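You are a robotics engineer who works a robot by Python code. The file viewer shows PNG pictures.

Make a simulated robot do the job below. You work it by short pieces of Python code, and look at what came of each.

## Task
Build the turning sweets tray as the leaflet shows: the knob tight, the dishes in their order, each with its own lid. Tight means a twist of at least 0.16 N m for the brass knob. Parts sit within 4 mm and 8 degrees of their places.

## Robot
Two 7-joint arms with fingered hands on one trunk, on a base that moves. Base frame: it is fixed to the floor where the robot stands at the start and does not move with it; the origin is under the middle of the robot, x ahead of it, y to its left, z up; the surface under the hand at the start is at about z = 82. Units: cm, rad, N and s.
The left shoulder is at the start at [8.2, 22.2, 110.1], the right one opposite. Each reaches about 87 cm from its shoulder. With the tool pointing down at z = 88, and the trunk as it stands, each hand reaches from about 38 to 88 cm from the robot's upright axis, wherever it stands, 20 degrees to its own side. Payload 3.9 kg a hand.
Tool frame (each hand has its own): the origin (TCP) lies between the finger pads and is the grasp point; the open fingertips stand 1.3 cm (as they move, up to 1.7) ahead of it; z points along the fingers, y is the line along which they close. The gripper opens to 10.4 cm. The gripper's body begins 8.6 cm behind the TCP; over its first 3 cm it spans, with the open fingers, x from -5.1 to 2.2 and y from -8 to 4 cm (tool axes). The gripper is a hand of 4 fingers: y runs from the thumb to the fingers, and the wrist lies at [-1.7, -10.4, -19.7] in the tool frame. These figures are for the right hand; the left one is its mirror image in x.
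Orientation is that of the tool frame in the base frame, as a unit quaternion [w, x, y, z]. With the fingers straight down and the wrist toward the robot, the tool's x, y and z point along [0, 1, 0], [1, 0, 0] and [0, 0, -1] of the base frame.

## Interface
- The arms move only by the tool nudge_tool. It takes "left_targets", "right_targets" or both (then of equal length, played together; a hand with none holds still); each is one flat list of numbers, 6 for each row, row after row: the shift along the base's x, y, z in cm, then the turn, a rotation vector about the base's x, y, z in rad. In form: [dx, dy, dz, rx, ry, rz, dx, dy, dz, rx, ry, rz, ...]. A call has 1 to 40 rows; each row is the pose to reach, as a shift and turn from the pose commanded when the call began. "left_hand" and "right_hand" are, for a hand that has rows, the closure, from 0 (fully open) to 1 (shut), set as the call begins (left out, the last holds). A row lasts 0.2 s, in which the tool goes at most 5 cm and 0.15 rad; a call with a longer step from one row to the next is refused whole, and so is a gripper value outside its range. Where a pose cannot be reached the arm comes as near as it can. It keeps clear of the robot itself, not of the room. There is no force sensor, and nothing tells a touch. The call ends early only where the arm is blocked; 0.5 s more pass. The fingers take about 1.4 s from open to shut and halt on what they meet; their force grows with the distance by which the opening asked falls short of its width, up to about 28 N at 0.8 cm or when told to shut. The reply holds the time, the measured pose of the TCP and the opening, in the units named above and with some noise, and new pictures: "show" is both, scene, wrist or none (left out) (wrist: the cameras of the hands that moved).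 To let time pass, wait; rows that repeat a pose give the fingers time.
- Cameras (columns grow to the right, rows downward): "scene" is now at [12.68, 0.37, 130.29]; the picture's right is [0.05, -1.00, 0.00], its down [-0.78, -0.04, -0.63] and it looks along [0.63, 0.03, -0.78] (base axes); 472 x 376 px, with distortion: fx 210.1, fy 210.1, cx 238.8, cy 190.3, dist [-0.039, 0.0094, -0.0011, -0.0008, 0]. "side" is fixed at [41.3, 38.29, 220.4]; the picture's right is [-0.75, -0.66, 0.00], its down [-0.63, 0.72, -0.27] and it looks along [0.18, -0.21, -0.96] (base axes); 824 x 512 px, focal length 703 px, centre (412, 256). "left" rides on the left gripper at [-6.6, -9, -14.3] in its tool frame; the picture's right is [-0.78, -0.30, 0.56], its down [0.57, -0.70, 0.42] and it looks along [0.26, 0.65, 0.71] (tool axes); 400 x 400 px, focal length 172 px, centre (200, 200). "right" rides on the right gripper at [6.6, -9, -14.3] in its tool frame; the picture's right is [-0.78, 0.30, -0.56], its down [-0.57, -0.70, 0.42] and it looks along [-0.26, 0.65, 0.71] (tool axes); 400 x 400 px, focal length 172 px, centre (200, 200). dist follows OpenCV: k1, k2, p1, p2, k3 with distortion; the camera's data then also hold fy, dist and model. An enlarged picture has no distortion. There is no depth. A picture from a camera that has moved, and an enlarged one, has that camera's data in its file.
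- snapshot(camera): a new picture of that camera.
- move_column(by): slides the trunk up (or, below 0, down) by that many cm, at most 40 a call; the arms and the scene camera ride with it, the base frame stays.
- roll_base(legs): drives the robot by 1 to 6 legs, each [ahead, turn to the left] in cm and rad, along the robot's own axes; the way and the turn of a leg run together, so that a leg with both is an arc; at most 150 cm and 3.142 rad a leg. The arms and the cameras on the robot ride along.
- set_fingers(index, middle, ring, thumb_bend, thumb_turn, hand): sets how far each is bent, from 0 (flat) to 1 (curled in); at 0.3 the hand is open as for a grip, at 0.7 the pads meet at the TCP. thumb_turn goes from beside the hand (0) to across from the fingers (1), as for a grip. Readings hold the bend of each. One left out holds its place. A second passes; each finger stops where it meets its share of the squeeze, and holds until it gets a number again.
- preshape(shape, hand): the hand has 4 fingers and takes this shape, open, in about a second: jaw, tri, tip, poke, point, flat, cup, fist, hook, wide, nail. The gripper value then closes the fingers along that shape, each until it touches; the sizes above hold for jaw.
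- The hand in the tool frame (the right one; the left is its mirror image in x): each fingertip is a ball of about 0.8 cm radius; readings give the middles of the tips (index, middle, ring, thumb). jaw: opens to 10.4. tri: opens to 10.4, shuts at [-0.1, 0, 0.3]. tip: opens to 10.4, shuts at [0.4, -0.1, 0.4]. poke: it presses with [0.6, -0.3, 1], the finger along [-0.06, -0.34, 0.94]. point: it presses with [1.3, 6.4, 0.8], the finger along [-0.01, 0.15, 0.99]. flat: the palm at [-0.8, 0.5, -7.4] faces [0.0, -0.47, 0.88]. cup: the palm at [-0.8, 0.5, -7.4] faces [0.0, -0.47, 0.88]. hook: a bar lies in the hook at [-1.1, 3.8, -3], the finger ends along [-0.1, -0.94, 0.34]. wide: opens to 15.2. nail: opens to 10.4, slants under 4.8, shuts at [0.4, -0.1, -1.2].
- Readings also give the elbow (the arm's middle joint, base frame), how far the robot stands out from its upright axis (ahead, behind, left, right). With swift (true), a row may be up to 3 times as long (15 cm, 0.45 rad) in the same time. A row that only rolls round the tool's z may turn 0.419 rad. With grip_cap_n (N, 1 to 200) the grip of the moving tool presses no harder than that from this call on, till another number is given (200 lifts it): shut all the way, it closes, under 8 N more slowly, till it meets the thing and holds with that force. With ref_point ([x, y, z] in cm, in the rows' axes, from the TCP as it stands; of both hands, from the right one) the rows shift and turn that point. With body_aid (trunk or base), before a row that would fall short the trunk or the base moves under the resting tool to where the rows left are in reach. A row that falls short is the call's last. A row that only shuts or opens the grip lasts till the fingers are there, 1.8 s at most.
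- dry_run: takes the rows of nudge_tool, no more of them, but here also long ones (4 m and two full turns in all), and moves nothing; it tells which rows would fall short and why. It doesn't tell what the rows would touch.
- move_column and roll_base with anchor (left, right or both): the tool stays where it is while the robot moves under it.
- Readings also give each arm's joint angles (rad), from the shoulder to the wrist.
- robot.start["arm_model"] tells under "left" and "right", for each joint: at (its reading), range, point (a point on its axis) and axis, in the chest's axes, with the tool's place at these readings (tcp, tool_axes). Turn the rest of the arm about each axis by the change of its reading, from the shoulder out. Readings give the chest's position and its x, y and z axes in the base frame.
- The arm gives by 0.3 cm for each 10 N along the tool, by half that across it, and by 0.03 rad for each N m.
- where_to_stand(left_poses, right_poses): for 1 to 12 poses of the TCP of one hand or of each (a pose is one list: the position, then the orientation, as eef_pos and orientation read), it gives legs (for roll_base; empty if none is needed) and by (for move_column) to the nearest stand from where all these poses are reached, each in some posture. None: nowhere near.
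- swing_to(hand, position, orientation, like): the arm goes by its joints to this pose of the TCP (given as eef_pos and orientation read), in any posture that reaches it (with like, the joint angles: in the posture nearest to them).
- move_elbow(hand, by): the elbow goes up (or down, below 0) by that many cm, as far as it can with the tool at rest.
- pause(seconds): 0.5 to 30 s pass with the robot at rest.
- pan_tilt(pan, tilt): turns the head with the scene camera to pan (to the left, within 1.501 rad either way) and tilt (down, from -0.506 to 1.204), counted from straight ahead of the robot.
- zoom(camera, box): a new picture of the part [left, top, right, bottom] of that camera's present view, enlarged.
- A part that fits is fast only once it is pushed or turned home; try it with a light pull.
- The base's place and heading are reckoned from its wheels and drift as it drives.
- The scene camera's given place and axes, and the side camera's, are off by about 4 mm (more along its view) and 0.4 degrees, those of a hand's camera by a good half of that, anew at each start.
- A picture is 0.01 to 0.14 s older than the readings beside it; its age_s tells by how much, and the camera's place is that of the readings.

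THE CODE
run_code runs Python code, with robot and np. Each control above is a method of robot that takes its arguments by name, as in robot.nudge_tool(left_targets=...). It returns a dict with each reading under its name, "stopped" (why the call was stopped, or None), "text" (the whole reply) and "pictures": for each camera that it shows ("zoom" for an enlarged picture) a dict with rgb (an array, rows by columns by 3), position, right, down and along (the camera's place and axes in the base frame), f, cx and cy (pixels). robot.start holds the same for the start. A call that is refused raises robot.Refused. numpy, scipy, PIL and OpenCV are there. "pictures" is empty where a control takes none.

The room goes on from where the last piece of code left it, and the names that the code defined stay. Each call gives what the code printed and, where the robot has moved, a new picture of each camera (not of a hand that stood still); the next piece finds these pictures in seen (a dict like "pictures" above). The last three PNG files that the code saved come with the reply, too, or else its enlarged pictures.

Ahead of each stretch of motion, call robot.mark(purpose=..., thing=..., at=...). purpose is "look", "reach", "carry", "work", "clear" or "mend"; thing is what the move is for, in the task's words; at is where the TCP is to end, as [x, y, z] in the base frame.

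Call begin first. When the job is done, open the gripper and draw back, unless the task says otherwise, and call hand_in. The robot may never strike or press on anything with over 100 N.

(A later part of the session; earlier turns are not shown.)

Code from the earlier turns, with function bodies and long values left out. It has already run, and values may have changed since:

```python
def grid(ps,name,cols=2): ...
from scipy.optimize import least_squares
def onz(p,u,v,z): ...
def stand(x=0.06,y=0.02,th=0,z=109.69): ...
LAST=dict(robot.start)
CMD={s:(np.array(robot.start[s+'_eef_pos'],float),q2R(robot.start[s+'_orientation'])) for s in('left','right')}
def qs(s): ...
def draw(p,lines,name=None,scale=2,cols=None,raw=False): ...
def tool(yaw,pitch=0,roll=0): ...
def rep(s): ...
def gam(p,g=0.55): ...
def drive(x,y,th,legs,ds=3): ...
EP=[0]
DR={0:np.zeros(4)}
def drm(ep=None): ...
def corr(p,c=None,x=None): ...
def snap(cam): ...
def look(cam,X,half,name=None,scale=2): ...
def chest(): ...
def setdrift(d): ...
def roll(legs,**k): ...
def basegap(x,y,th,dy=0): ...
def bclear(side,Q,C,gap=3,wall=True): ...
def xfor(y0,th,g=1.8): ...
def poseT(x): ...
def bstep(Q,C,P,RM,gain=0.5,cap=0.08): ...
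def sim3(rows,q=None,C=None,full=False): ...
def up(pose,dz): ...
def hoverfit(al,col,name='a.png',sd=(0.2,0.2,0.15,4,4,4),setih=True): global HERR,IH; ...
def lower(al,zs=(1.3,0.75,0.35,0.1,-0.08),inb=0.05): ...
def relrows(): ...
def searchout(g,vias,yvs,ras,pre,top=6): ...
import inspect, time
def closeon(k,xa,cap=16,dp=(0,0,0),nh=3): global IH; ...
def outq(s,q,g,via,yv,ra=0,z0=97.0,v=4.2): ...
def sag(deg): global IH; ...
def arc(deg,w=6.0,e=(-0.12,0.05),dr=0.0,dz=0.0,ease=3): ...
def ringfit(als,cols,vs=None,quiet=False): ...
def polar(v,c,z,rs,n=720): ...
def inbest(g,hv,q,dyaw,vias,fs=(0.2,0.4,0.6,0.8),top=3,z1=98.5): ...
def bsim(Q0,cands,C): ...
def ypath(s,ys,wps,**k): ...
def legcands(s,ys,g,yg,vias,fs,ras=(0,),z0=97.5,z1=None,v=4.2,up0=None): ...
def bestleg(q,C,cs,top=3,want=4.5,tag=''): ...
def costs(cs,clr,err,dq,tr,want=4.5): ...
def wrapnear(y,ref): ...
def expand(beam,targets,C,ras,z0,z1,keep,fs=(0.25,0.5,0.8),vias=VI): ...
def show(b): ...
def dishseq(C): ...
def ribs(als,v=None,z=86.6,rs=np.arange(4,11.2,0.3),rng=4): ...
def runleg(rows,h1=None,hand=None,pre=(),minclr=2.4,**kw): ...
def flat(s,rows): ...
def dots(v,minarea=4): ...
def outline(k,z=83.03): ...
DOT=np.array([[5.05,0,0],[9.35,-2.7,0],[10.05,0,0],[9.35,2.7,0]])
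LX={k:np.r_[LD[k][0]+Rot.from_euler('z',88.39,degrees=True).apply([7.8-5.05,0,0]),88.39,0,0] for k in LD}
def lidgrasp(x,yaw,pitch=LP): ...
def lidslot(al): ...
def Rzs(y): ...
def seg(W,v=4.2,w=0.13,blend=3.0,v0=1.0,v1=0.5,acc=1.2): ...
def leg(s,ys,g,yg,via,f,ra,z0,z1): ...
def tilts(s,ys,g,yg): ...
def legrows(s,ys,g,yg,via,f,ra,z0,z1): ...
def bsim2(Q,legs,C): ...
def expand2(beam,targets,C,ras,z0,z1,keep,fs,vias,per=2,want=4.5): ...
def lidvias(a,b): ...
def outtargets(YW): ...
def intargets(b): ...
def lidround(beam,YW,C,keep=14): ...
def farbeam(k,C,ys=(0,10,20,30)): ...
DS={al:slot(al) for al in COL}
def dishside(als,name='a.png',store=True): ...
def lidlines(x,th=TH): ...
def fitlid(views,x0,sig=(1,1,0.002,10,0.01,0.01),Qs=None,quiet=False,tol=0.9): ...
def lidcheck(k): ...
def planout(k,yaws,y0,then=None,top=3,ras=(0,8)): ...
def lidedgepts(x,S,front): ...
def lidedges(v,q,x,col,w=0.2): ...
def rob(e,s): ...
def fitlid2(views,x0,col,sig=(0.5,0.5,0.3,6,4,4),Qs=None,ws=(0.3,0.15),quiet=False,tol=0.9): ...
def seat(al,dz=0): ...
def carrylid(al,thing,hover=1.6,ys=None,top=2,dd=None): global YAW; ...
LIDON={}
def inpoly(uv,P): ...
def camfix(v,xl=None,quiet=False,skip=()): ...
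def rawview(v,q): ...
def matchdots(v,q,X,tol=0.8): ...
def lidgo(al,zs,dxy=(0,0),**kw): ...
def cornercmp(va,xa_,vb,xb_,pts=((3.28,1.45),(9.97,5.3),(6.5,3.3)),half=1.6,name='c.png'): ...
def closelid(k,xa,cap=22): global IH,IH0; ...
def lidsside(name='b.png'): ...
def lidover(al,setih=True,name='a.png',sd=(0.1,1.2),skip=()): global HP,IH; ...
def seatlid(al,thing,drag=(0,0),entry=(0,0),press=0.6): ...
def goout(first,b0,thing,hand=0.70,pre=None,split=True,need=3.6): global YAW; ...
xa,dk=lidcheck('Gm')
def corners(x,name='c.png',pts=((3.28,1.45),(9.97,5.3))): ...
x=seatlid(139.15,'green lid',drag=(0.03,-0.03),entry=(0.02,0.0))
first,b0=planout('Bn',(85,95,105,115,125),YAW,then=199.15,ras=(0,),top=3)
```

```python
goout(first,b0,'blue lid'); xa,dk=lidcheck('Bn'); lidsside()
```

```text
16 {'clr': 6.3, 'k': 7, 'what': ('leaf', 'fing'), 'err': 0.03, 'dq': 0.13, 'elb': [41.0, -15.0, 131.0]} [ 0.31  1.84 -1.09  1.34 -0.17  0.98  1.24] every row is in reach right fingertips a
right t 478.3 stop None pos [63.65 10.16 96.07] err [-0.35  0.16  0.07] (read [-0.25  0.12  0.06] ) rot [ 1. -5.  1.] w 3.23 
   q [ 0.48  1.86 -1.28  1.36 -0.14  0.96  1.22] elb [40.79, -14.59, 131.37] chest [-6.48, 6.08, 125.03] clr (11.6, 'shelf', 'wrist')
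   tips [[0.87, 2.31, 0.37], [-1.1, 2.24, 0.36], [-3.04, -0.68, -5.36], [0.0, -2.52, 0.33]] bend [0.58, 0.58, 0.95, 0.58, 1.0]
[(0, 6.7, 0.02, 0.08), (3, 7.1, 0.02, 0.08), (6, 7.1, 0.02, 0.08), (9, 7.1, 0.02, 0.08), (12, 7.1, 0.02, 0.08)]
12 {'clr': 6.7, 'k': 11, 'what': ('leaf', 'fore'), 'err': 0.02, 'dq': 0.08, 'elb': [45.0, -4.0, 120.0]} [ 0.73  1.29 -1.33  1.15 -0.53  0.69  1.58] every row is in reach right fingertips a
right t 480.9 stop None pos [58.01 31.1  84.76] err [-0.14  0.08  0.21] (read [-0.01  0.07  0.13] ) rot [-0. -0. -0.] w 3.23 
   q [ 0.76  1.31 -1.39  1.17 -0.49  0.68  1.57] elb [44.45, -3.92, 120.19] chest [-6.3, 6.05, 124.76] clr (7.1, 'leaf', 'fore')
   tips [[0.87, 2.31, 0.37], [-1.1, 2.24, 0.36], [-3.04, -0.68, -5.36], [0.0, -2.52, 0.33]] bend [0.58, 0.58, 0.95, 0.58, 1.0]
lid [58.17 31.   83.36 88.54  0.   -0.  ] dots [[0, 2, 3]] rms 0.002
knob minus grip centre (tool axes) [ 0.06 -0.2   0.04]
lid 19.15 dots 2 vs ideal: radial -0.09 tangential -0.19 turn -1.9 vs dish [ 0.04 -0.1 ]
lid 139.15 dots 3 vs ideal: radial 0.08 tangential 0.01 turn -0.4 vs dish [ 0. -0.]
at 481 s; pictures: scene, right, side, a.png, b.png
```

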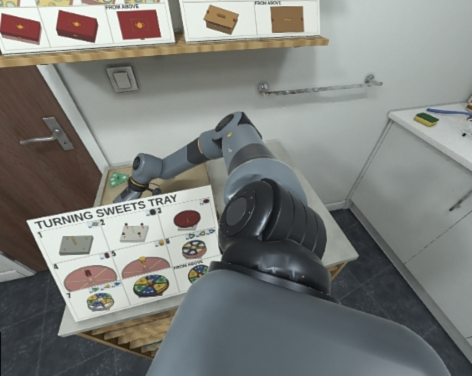

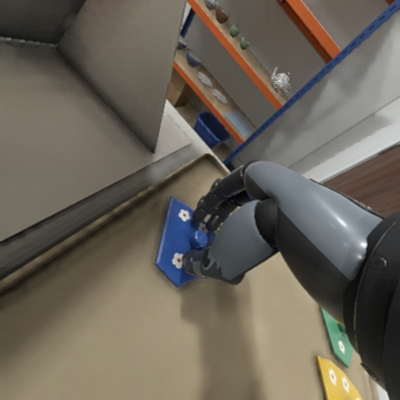

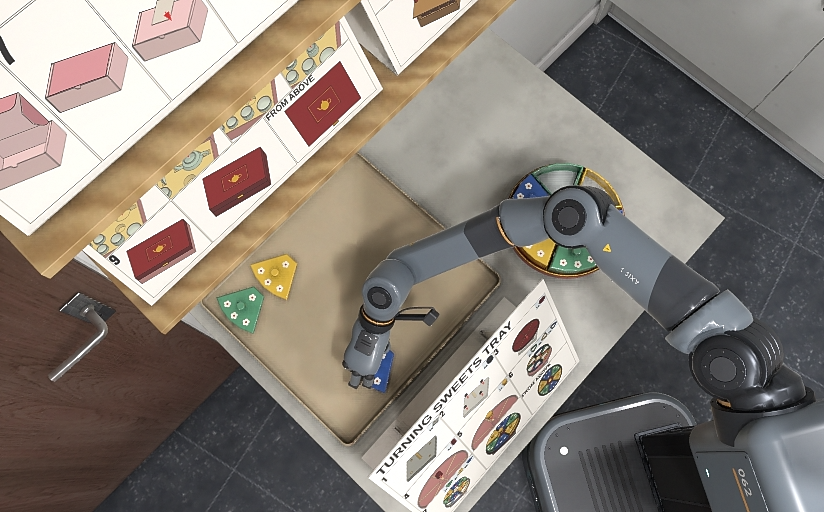

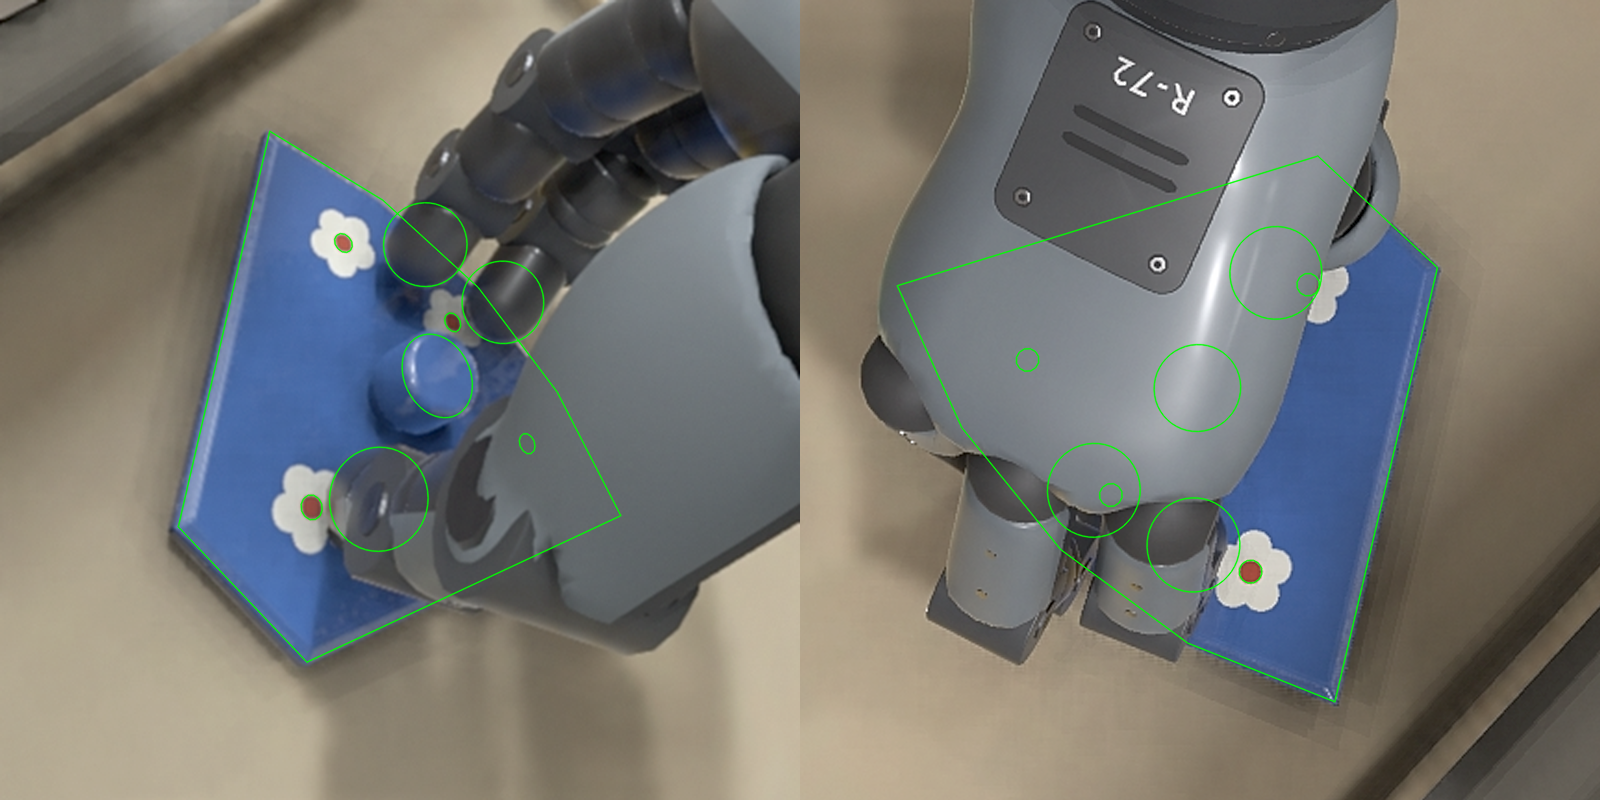

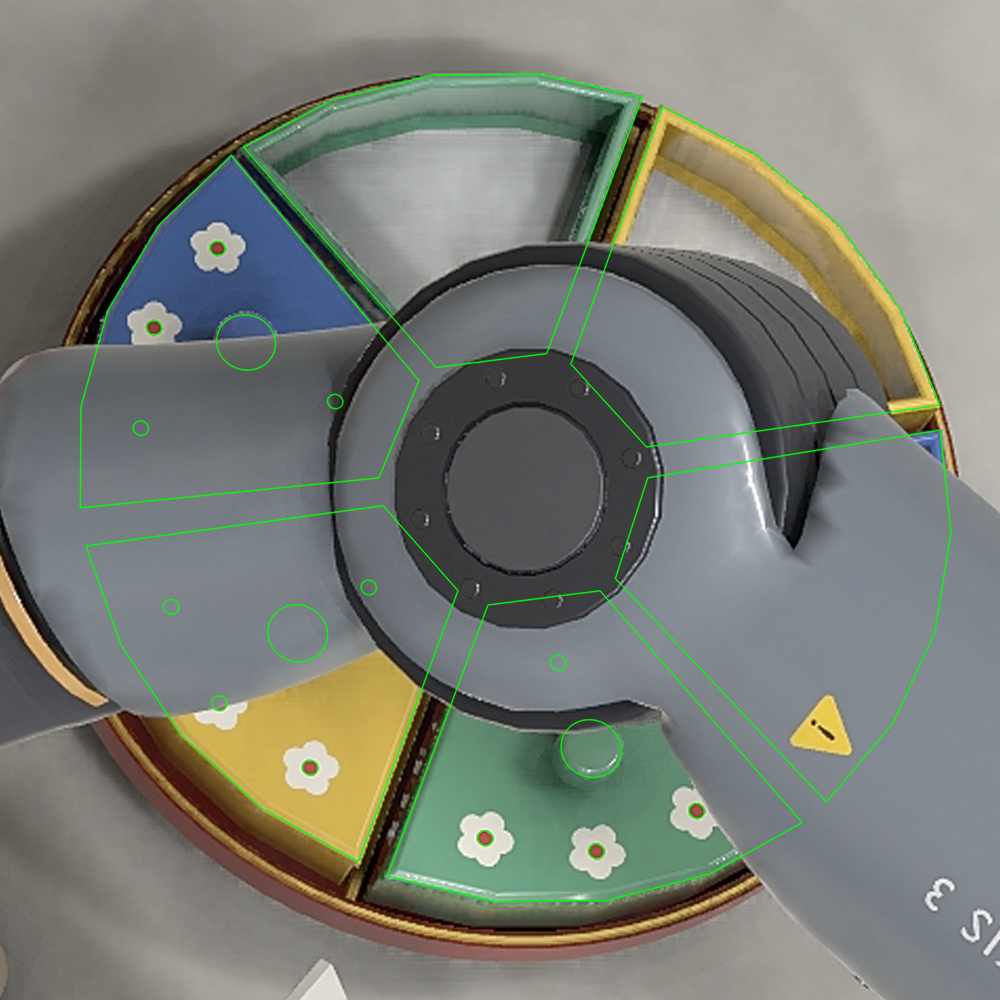

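```python
xb=closelid('Bn',xa)
carrylid(199.15,'blue lid',dd=111)
x=lidover(199.15)
```

```text
right t 483.2 stop None pos [57.97 31.05 84.71] err [-0.18  0.03  0.16] (read [-0.06  0.03  0.08] ) rot [-1. -2.  0.] w 0.58 
   q [ 0.76  1.31 -1.39  1.18 -0.49  0.68  1.57] elb [44.45, -3.92, 120.19] chest [-6.31, 6.03, 124.75] clr (7.1, 'leaf', 'fore')
   tips [[0.83, 1.01, 0.4], [-1.11, 0.93, 0.33], [-3.05, -0.59, -6.11], [-0.01, -1.22, 0.28]] bend [0.69, 0.7, 1.0, 0.67, 1.0]
lid [58.08 31.12 83.41 87.85 -0.39 -0.69] dots [[0, 3]] rms 0.014 edges [33] med 0.021
moved by [-0.09  0.12  0.05 -0.7  -0.39 -0.69] in hand [-0.12 -0.02  1.3 ]
cost 1.3
    199.15 218 ((60, -1, 97), 0.6, 0) 22 clr 7.6 err 0.02 dq 0.17
22 {'clr': 7.6, 'k': 0, 'what': ('leaf', 'fore'), 'err': 0.02, 'dq': 0.17, 'elb': [34.0, -18.0, 141.0]} [ 0.49  2.29 -1.68  1.95 -1.15  1.19 -0.19] every row is in reach right fingertips a
right t 487.9 stop None pos [ 40.97 -18.59  92.09] err [-0.24 -0.2  -0.04] (read [-0.19 -0.01  0.  ] ) rot [0. 2. 2.] w 0.52 
   q [ 0.44  2.29 -1.64  1.95 -1.13  1.17 -0.2 ] elb [33.57, -17.5, 141.13] chest [-6.38, 6.09, 124.97] clr (9.5, 'leaf', 'wrist')
   tips [[0.82, 1.05, 0.17], [-1.11, 0.93, 0.33], [-3.06, -0.46, -6.28], [-0.13, -1.23, 0.28]] bend [0.69, 0.69, 1.0, 0.67, 1.0]
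camfix edges 95 med 0.064 dots 2 rms 0.011 shift [ 0.1   0.05 -0.1 ] vs cmd [-0.13 -0.15 -0.13]
hand dots [0] 0.005 | side dots [1] 0.005 hand shift [-0.05  0.01 -0.  ] slip in hand [-0.09  0.04  0.08 -0.46 -0.18 -0.32] 
LID MINUS SEAT [-0.28 -0.1   1.39  0.36 -0.11  0.6 ]
at 488 s; pictures: scene, right, side, a.png
```

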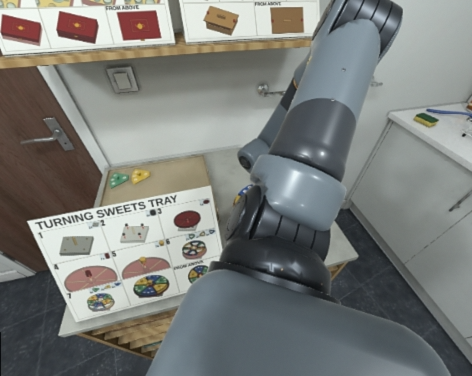

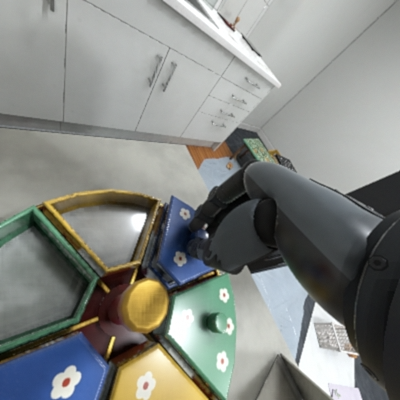

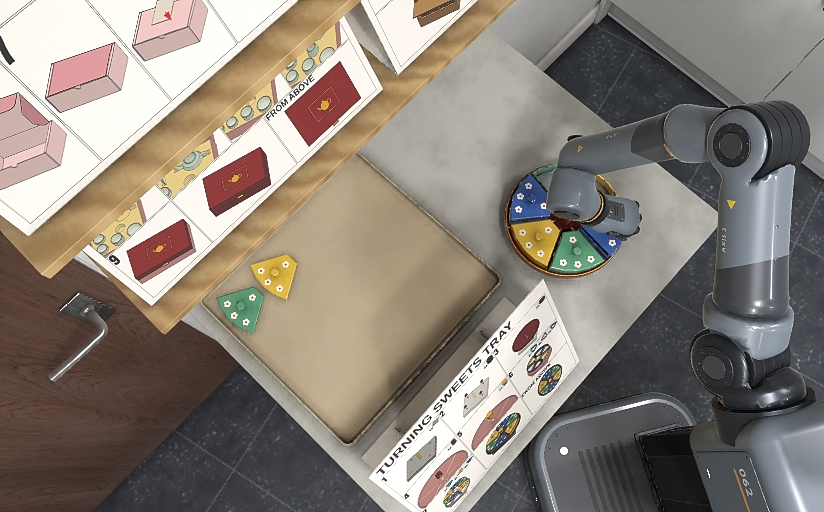

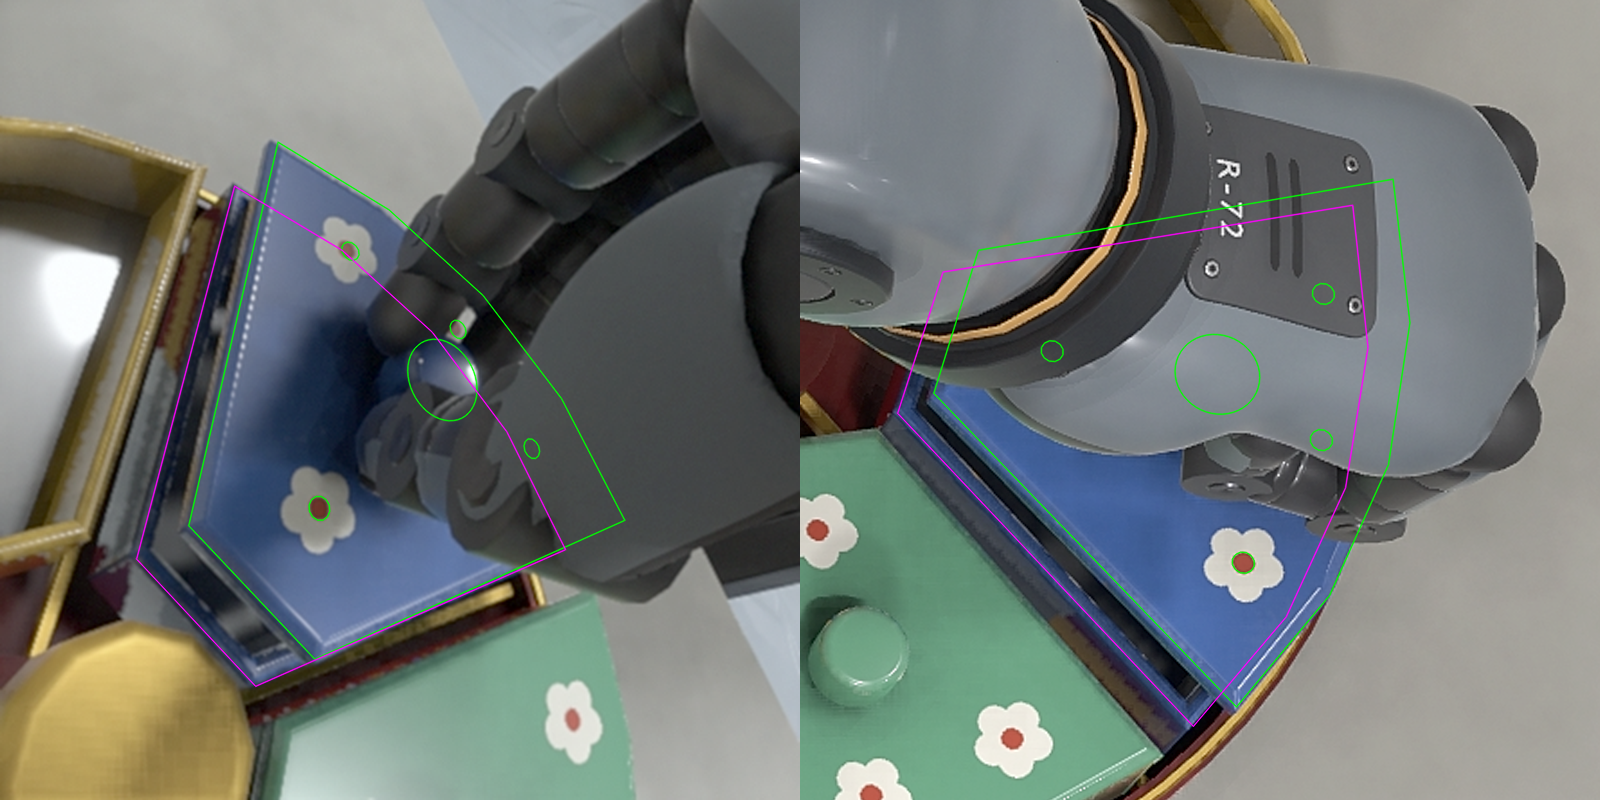

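```python
x=seatlid(199.15,'blue lid'); corners(x); LIDON[199.15]=x.copy()
```

```text
right t 490.0 stop None pos [ 41.28 -18.34  90.82] err [-0.19 -0.04  0.33] (read [-0.19  0.12  0.36] ) rot [-4.  3. -2.] w 0.53 
   q [ 0.43  2.24 -1.65  1.92 -1.13  1.14 -0.18] elb [34.7, -17.25, 140.01] chest [-6.53, 6.25, 124.87] clr (9.2, 'leaf', 'wrist')
   tips [[0.82, 1.05, 0.17], [-1.11, 0.93, 0.33], [-3.06, -0.46, -6.28], [-0.1, -1.09, 0.28]] bend [0.69, 0.69, 1.0, 0.67, 1.0]
camfix edges 71 med 0.046 dots 2 rms 0.010 shift [ 0.08 -0.07 -0.11] vs cmd [-0.11 -0.11  0.21]
hand dots [0] 0.002 | side dots [1] 0.002 hand shift [-0.02  0.    0.  ] slip in hand [-0.12  0.11  0.12 -0.41 -0.2  -0.55] 
LID MINUS SEAT [-0.03  0.    0.07  0.03 -0.22  0.06]
vs ideal: radial -0.04 tangential -0.04
at 490 s; pictures: scene, right, side, a.png, c.png
```

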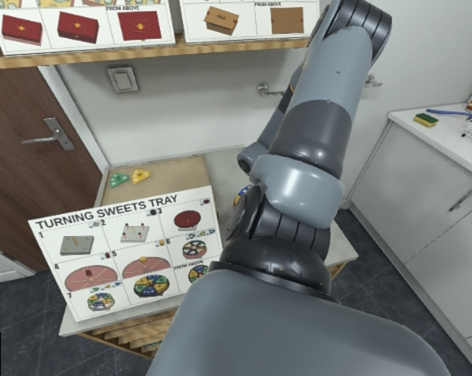

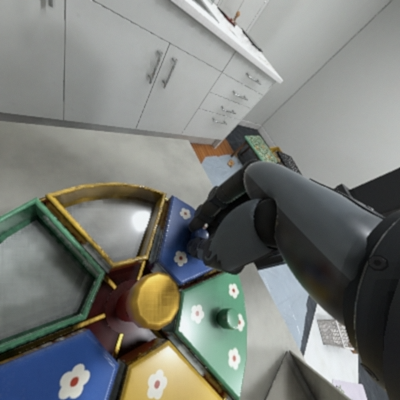

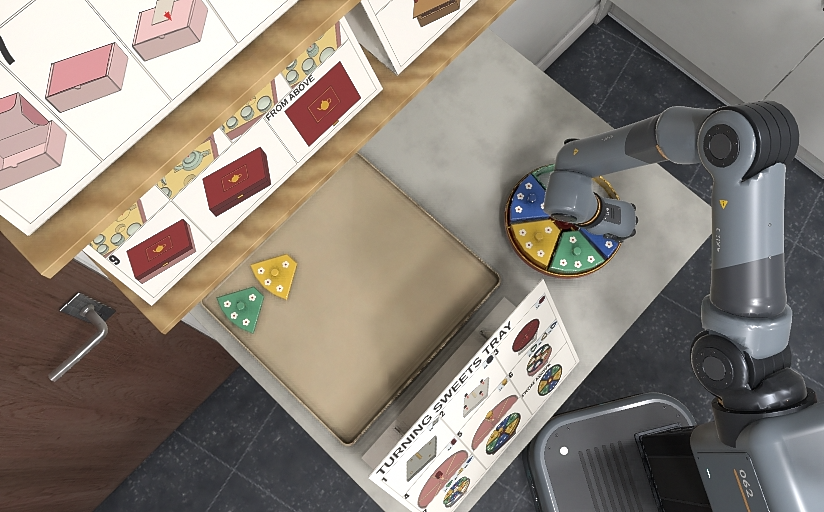

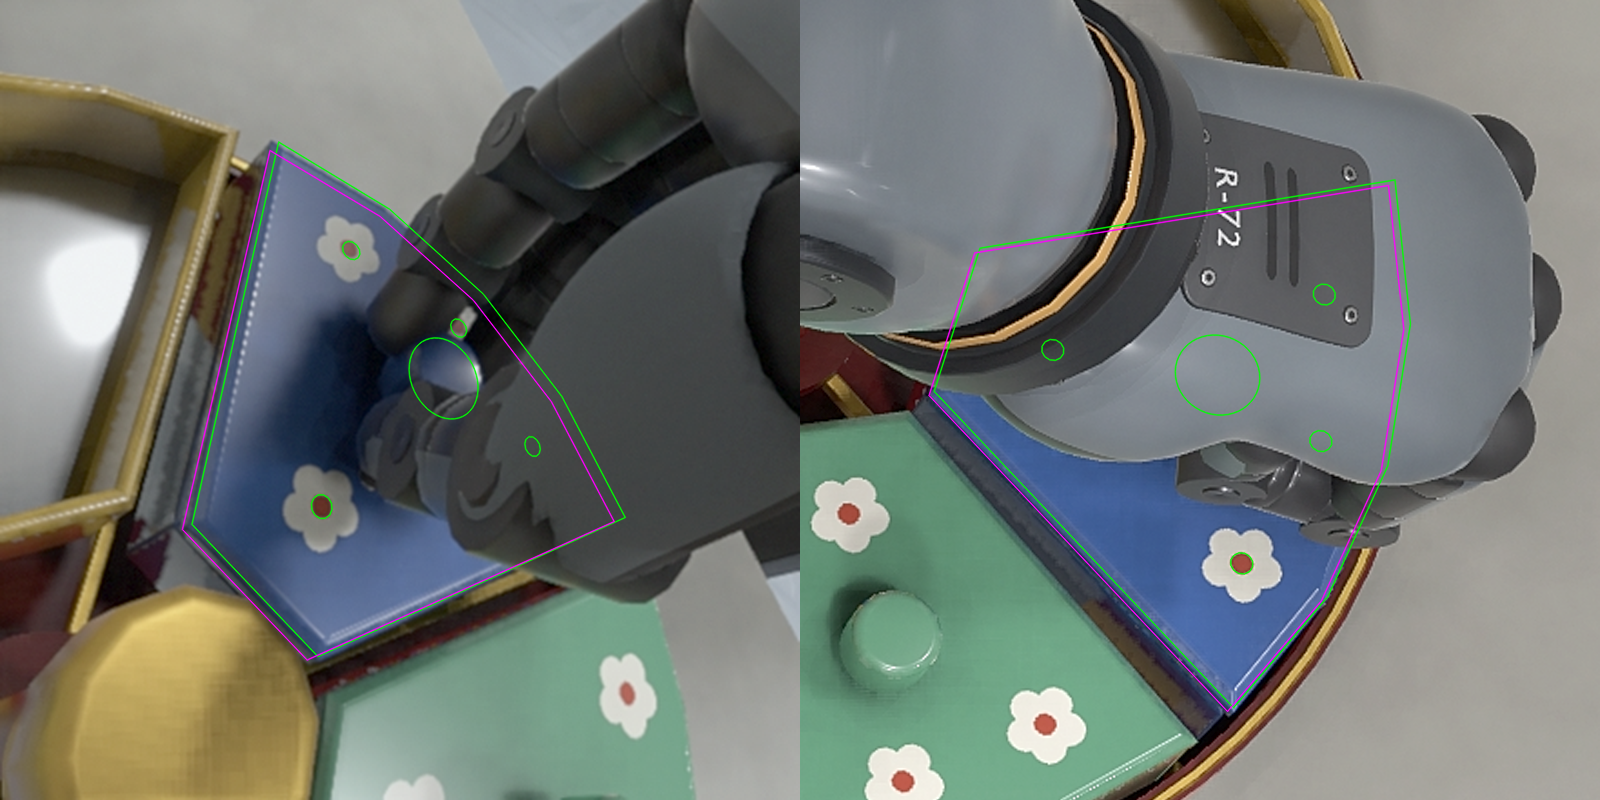

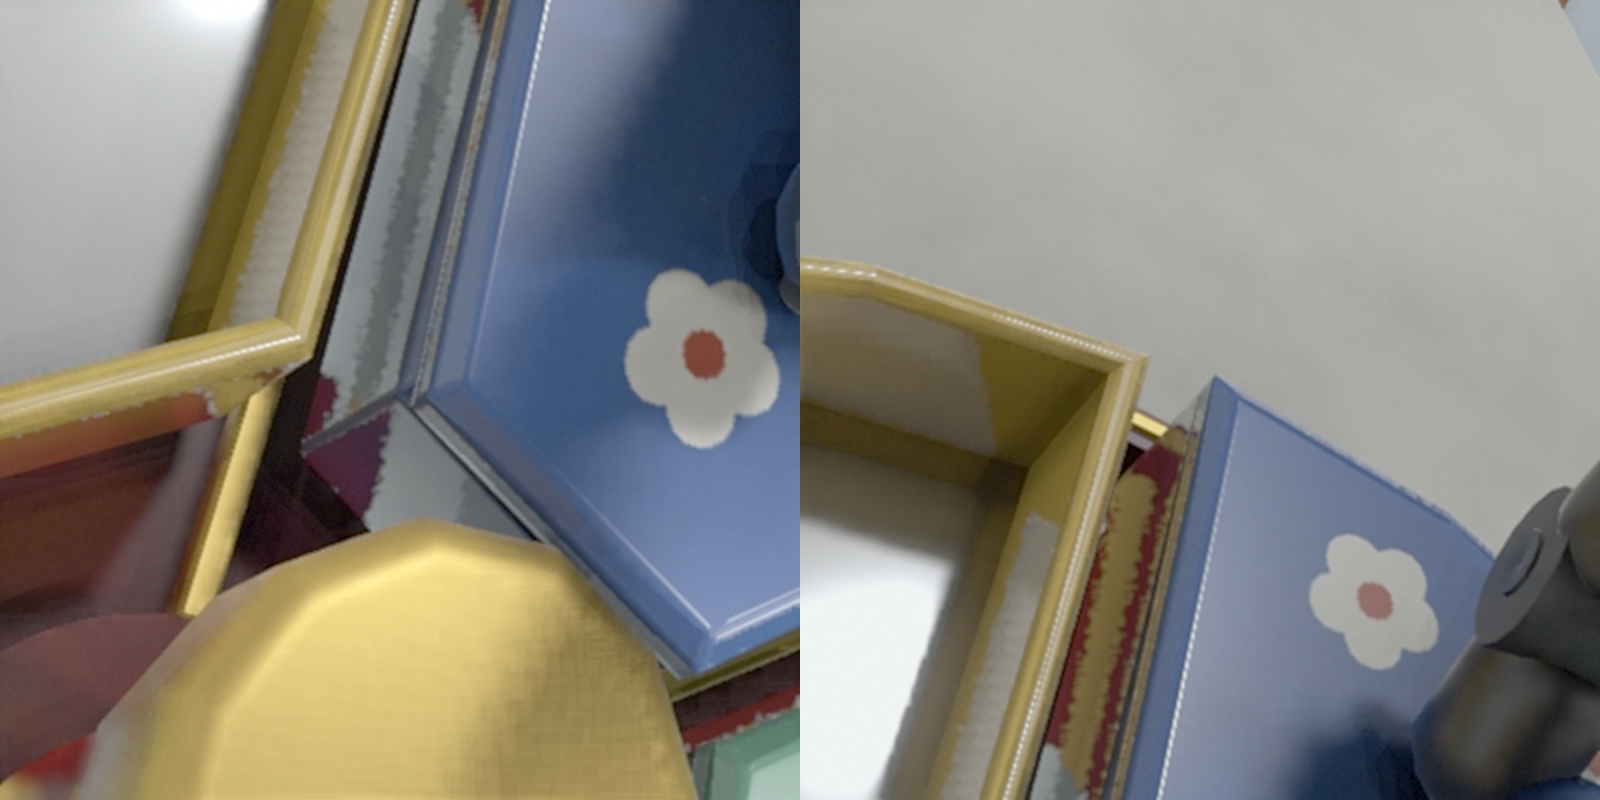

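```python
t0=time.time(); C1=chest(); Rd,td=drm(); bp=LAST['robot x, y, heading']; b_true=(Rd.apply([bp[0],bp[1],0])+td); th0=bp[2]+Rd.as_rotvec()[2]; print(b_true,np.degrees(th0),C1[0])
def legsfor(x1,y1,th1):
    def res(u):
        e=drive(b_true[0],b_true[1],th0,[(u[0],u[1]),(u[2],0),(u[3],th1-th0-u[1])],ds=0.5)[-1]; return [(e[0]-x1)*10,(e[1]-y1)*10,(u[0]-3)*0.3,(u[3]-3)*0.3]
    u=least_squares(res,[3,0.55,14,3]).x; return [(u[0],u[1]),(u[2],0),(u[3],th1-th0-u[1])]
def simdrive(q,pose,legs,z):
    Q=np.array(q)[None].copy(); cm=99; em=0; off=C1[0][:2]-b_true[:2]
    for x_,y_,t_ in drive(b_true[0],b_true[1],th0,legs,ds=1.5):
        C=stand(x_+off[0],y_+off[1],np.degrees(t_),z); Q,e=bstep(Q,C,pose[0][None],pose[1].as_matrix()[None]); cm=min(cm,bclear('right',Q,C,wall=False)[0]); em=max(em,e[0])
    return Q[0],C,cm,em
LP=-4; YWF={'Gf':(0,10,20,30),'Yf':(0,10,20,30)}
def farvias(a,b): return [(64,2,97),(72,4,97),(79,10,96),(78,22,95)]
def farround(beam,C,keep=8):
    beam=expand2(beam,lambda b:[(lidgrasp(LX[t[2]],t[1],-4),t[1],t[2]) for t in outtargets(YWF)(b)],C,(0,6),97,90,keep,(0.4,0.7,0.95),farvias,per=4)
    return expand2(beam,lambda b:[(lidgrasp(lidslot(t[2]),t[1],-4),t[1],t[2]) for t in intargets(b)],C,(0,),90,97,4,(0.15,0.4,0.7),farvias,per=2)
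PLANS=[]
for y1,thd in [(26.5,60),(28,57)]:
    x1=xfor(y1,thd,2.6); legs=legsfor(x1,y1,np.radians(thd)); gap=min(basegap(*p_) for p_ in drive(b_true[0],b_true[1],th0,legs,ds=1)); print('==',x1,y1,thd,np.round(legs,2).tolist(),'gap',round(gap,2))
    for X,yw in [((64,4,99),90),((68,8,98),50),((68,8,98),350)]:
        A=(np.array(X,float),tool(yw,-4)); s=up(CMD['right'],0.9); rows=ypath(s,YAW,[(np.r_[s[0][:2],97.5],YAW,s[1]),(A[0],yw,A[1])],v=4.2,w=0.13); q,i=sim3(rows); q2,C2,cm,em=simdrive(q,A,legs,C1[0][2])
        print(X,yw,len(rows),i,'| drive clr %.1f err %.2f'%(cm,em),q2.round(2))
        if em>0.1 or i['err']>0.1: continue
        b=[dict(q=q2,s=A,y=yw,cost=0.05*len(rows),log=[],done=(19.15,79.15,139.15,199.15))]; b=farround(farround(b,C2),C2); show(b[0]); PLANS.append((b[0]['cost'],legs,A,yw,rows,b[0]))
print(time.time()-t0)
```

```text
[-6.39  5.7   0.01] 55.12604791340448 [ -6.33   5.94 124.88]
== -4.75 26.5 60 [[3.0, 0.61], [15.12, 0.0], [3.0, -0.52]] gap 2.63
(64, 4, 99) 90 24 {'clr': 8.6, 'k': 10, 'what': ('leaf', 'fing'), 'err': 0.02, 'dq': 0.08, 'elb': [37.0, -17.0, 136.0]} | drive clr 9.8 err 0.03 [-0.17  2.1  -1.62  1.31  0.77  1.4   0.54]
cost 8.0
    Gf 30 ((78, 22, 95), 0.4, 6) 22 clr 6.5 err 0.01 dq 0.17
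    319.15 -99 ((79, 10, 96), 0.4, 0) 25 clr 4.5 err 0.01 dq 0.31
    Yf 0 ((79, 10, 96), 0.7, 0) 22 clr 4.7 err 0.01 dq 0.11
    259.15 171 ((64, 2, 97), 0.7, 0) 31 clr 7.4 err 0.09 dq 0.20
(68, 8, 98) 50 29 {'clr': 8.9, 'k': 10, 'what': ('leaf', 'fing'), 'err': 0.02, 'dq': 0.11, 'elb': [37.0, -17.0, 137.0]} | drive clr 9.3 err 0.03 [ 0.14  2.27 -1.71  1.7   1.07  0.8   0.83]
cost 7.1
    Gf 20 ((78, 22, 95), 0.7, 0) 15 clr 4.9 err 0.06 dq 0.18
    319.15 -109 ((79, 10, 96), 0.4, 0) 25 clr 5.8 err 0.00 dq 0.23
    Yf 0 ((79, 10, 96), 0.7, 0) 23 clr 6.3 err 0.00 dq 0.12
    259.15 171 ((64, 2, 97), 0.7, 0) 31 clr 7.1 err 0.02 dq 0.18
(68, 8, 98) 350 24 {'clr': 4.9, 'k': 10, 'what': ('leaf', 'hand'), 'err': 0.01, 'dq': 0.1, 'elb': [39.0, -15.0, 135.0]} | drive clr 9.8 err 0.03 [ 0.07  2.43 -1.35  1.76 -1.89  0.06 -1.51]
cost 7.5
    Yf 360 ((78, 22, 95), 0.4, 0) 13 clr 5.1 err 0.01 dq 0.16
    259.15 171 ((64, 2, 97), 0.4, 0) 33 clr 6.0 err 0.01 dq 0.26
    Gf 360 ((72, 4, 97), 0.4, 0) 33 clr 4.5 err 0.00 dq 0.22
    319.15 231 ((79, 10, 96), 0.4, 0) 25 clr 5.5 err 0.00 dq 0.18
== -5.25 28 57 [[3.0, 0.64], [16.64, 0.0], [3.0, -0.61]] gap 2.63
(64, 4, 99) 90 24 {'clr': 8.6, 'k': 10, 'what': ('leaf', 'fing'), 'err': 0.02, 'dq': 0.08, 'elb': [37.0, -17.0, 136.0]} | drive clr 8.8 err 0.02 [-0.3   2.08 -1.44  1.25  0.74  1.4   0.58]
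cost 8.4
    Gf 0 ((78, 22, 95), 0.4, 6) 24 clr 6.3 err 0.01 dq 0.35
    319.15 -129 ((79, 10, 96), 0.4, 0) 25 clr 7.5 err 0.00 dq 0.12
    Yf 0 ((79, 10, 96), 0.7, 0) 25 clr 6.3 err 0.02 dq 0.12
    259.15 171 ((64, 2, 97), 0.7, 0) 31 clr 7.4 err 0.05 dq 0.18
(68, 8, 98) 50 29 {'clr': 8.9, 'k': 10, 'what': ('leaf', 'fing'), 'err': 0.02, 'dq': 0.11, 'elb': [37.0, -17.0, 137.0]} | drive clr 9.3 err 0.03 [ 0.12  2.24 -1.63  1.65  1.01  0.79  0.88]
cost 7.8
    Yf 30 ((79, 10, 96), 0.4, 0) 14 clr 4.5 err 0.01 dq 0.20
    259.15 -159 ((79, 10, 96), 0.15, 0) 34 clr 5.6 err 0.09 dq 0.19
    Gf 20 ((79, 10, 96), 0.4, 0) 33 clr 4.4 err 0.02 dq 0.17
    319.15 -109 ((79, 10, 96), 0.4, 0) 25 clr 5.3 err 0.00 dq 0.24
(68, 8, 98) 350 24 {'clr': 4.9, 'k': 10, 'what': ('leaf', 'hand'), 'err': 0.01, 'dq': 0.1, 'elb': [39.0, -15.0, 135.0]} | drive clr 9.8 err 0.02 [-0.17  2.43 -1.12  1.73 -2.01  0.03 -1.3 ]
cost 11.4
    Gf 360 ((64, 2, 97), 0.7, 6) 23 clr 2.5 err 0.04 dq 0.19
    319.15 231 ((79, 10, 96), 0.4, 0) 25 clr 3.2 err 0.01 dq 0.18
    Yf 360 ((64, 2, 97), 0.7, 0) 28 clr 4.9 err 0.00 dq 0.18
    259.15 171 ((72, 4, 97), 0.4, 0) 33 clr 5.8 err 0.00 dq 0.23
41.44537711143494
at 490 s; pictures: none, as the robot has not moved
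```

```python
_,legs,A,yw,rows,_b=PLANS[1]; print(np.round(legs,3),A[0],yw)
p,R=CMD['right']; pre=[(p+[0,0,z],R) for z in(0.15,0.3,0.9)]
robot.mark(purpose='reach',thing='green lid',at=[round(float(a),1) for a in lidgrasp(LX['Gf'],20,-4)[0]])
runleg(rows,hand=0.70,pre=pre); YAW=yw
lidsside(); dishside([259.15,319.15],'c.png')
q2,C2,cm,em=simdrive(qs('right'),CMD['right'],legs,chest()[0][2]); print(q2,cm,em); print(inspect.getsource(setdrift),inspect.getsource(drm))
```

```text
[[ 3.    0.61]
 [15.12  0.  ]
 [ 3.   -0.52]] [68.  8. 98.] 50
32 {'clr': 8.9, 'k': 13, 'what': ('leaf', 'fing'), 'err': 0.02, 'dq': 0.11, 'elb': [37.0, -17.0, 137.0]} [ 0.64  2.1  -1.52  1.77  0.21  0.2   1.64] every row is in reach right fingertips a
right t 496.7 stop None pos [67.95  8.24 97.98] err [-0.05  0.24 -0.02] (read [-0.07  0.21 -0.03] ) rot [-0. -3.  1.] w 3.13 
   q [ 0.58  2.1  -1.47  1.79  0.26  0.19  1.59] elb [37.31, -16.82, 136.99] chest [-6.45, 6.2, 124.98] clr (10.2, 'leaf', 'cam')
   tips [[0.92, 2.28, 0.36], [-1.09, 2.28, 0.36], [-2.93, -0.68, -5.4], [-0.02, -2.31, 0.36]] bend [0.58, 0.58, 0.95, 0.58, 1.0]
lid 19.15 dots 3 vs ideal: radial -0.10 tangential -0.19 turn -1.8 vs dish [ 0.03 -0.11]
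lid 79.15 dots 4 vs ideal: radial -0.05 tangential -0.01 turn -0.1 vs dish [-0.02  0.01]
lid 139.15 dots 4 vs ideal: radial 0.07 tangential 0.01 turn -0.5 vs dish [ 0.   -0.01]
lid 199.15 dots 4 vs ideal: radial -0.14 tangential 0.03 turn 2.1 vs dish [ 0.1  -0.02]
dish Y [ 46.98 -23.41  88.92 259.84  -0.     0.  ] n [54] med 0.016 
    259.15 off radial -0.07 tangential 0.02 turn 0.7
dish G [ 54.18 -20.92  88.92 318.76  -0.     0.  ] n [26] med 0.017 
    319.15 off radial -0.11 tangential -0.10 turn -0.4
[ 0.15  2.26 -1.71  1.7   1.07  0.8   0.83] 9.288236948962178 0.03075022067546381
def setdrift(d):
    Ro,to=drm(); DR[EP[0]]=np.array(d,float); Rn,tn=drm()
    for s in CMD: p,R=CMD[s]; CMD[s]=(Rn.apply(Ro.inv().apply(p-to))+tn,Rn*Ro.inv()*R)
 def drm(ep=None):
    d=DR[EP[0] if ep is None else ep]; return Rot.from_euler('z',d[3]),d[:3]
at 497 s; pictures: scene, right, side, b.png, c.png
```

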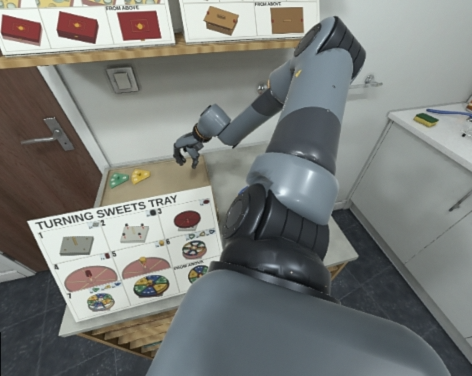

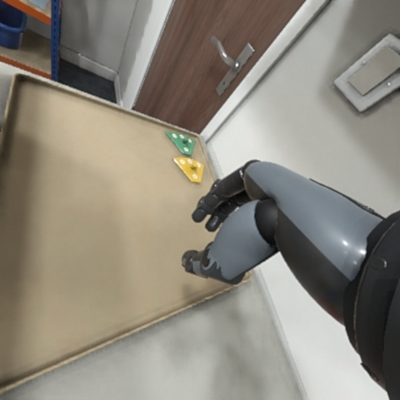

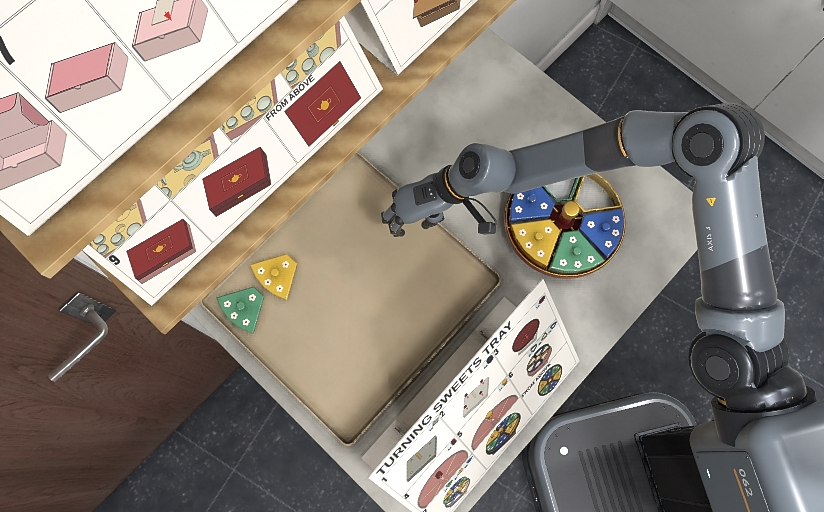

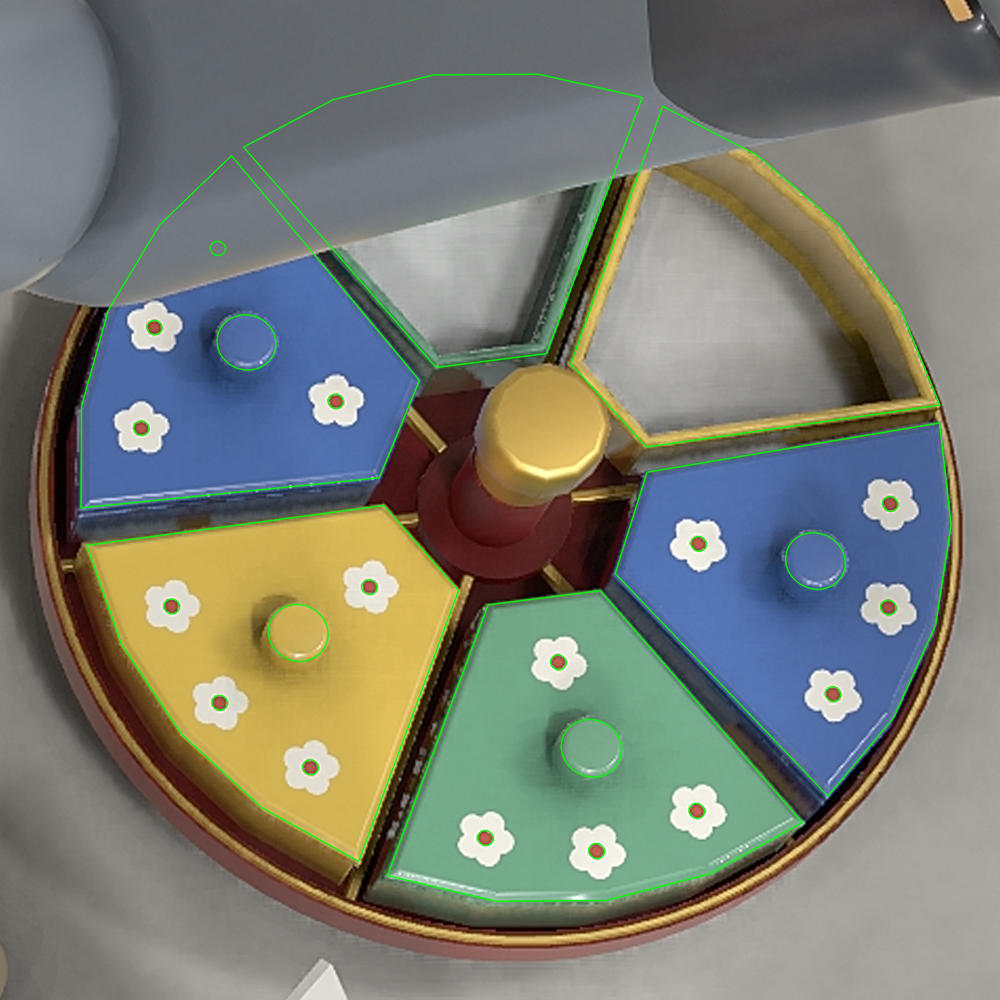

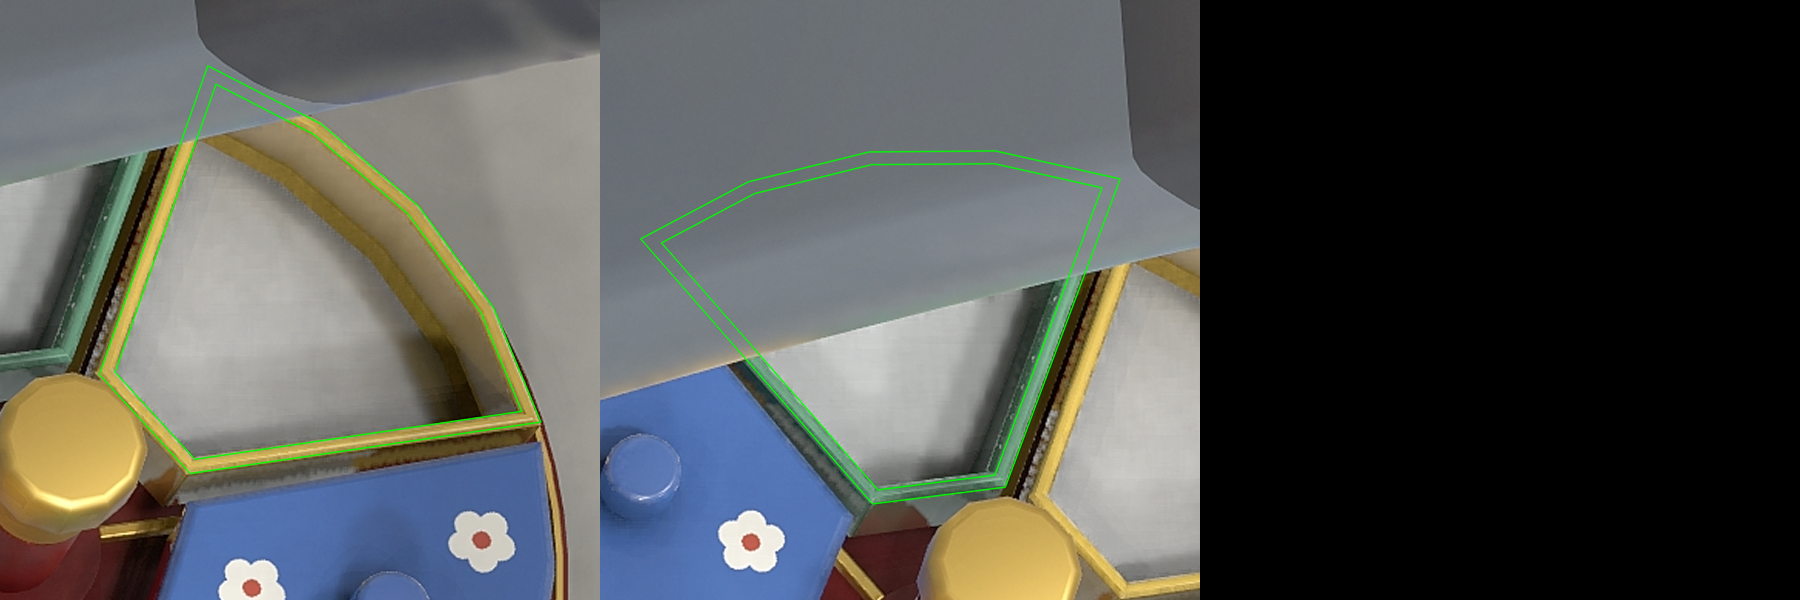

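```python
DS[319.15]=np.array([54.23,-20.95,88.92,318.73,0,0]); DS[259.15]=np.array([46.98,-23.425,88.92,259.7,0,0])
for k in ('Gf','Yf'): LX[k]=fitlid([look('side',LX[k][:3],7)],LX[k])
def fardots(keys=('Gf','Yf'),tol=1.9):
    P=[];X=[]
    for k in keys:
        v=look('right',LX[k][:3],7.5); q=corr(v); Xd=poseT(LX[k])[0](DOT); I,U,sc=matchdots(v,q,Xd,tol)
        P+=[onz(q,*u,83.2)[:2] for u in U]; X+=list(Xd[I][:,:2])
    return np.array(P),np.array(X)
def rigid(P,X):
    a,b=P-P.mean(0),X-X.mean(0); th=np.arctan2((a[:,0]*b[:,1]-a[:,1]*b[:,0]).sum(),(a*b).sum()); M=Rzs(np.array(th))[:2,:2]; print('n',len(P),'turn %.2f'%np.degrees(th),'shift',(X.mean(0)-P.mean(0)).round(2),'res',np.abs(a@M.T-b).max().round(2)); return th,X.mean(0)-M@P.mean(0)
P0,X0=fardots(); rigid(P0,X0); vbefore=snap('right')
r=roll(legs,anchor='right'); rep('right')
P1,X1=fardots(); rigid(P1,X1); print(DR[EP[0]])
```

```text
lid [85.58 39.67 83.2  88.38 -0.    0.  ] dots [[0, 1, 2, 3]] rms 0.001
lid [85.32 30.37 83.2  88.38 -0.   -0.  ] dots [[0, 1, 2, 3]] rms 0.001
n 6 turn -0.07 shift [ 0.06 -0.23] res 0.03
base [-4.2, 27.01, 1.024] chest [-4.35, 27.46, 124.85] stop None t 510.2
right t 510.2 stop None pos [67.95  7.84 98.02] err [-0.02 -0.    0.02] (read [ 0.02  0.   -0.02] ) rot [ 0. -1. -2.] w 3.13 
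   q [ 0.25  2.28 -1.76  1.71  1.01  0.76  0.84] elb [37.91, 7.32, 141.36] chest [-4.35, 27.46, 124.85] clr (9.3, 'leaf', 'wrist')
   tips [[0.92, 2.28, 0.36], [-1.09, 2.28, 0.36], [-2.93, -0.68, -5.4], [-0.02, -2.31, 0.36]] bend [0.58, 0.58, 0.95, 0.58, 1.0]
n 5 turn 0.20 shift [-0.09  0.12] res 0.03
[ 0.21 -0.3   0.01  0.  ]
at 510 s; pictures: scene, left, side, 1867_zoom.png, 1874_zoom.png, 1876_zoom.png
```

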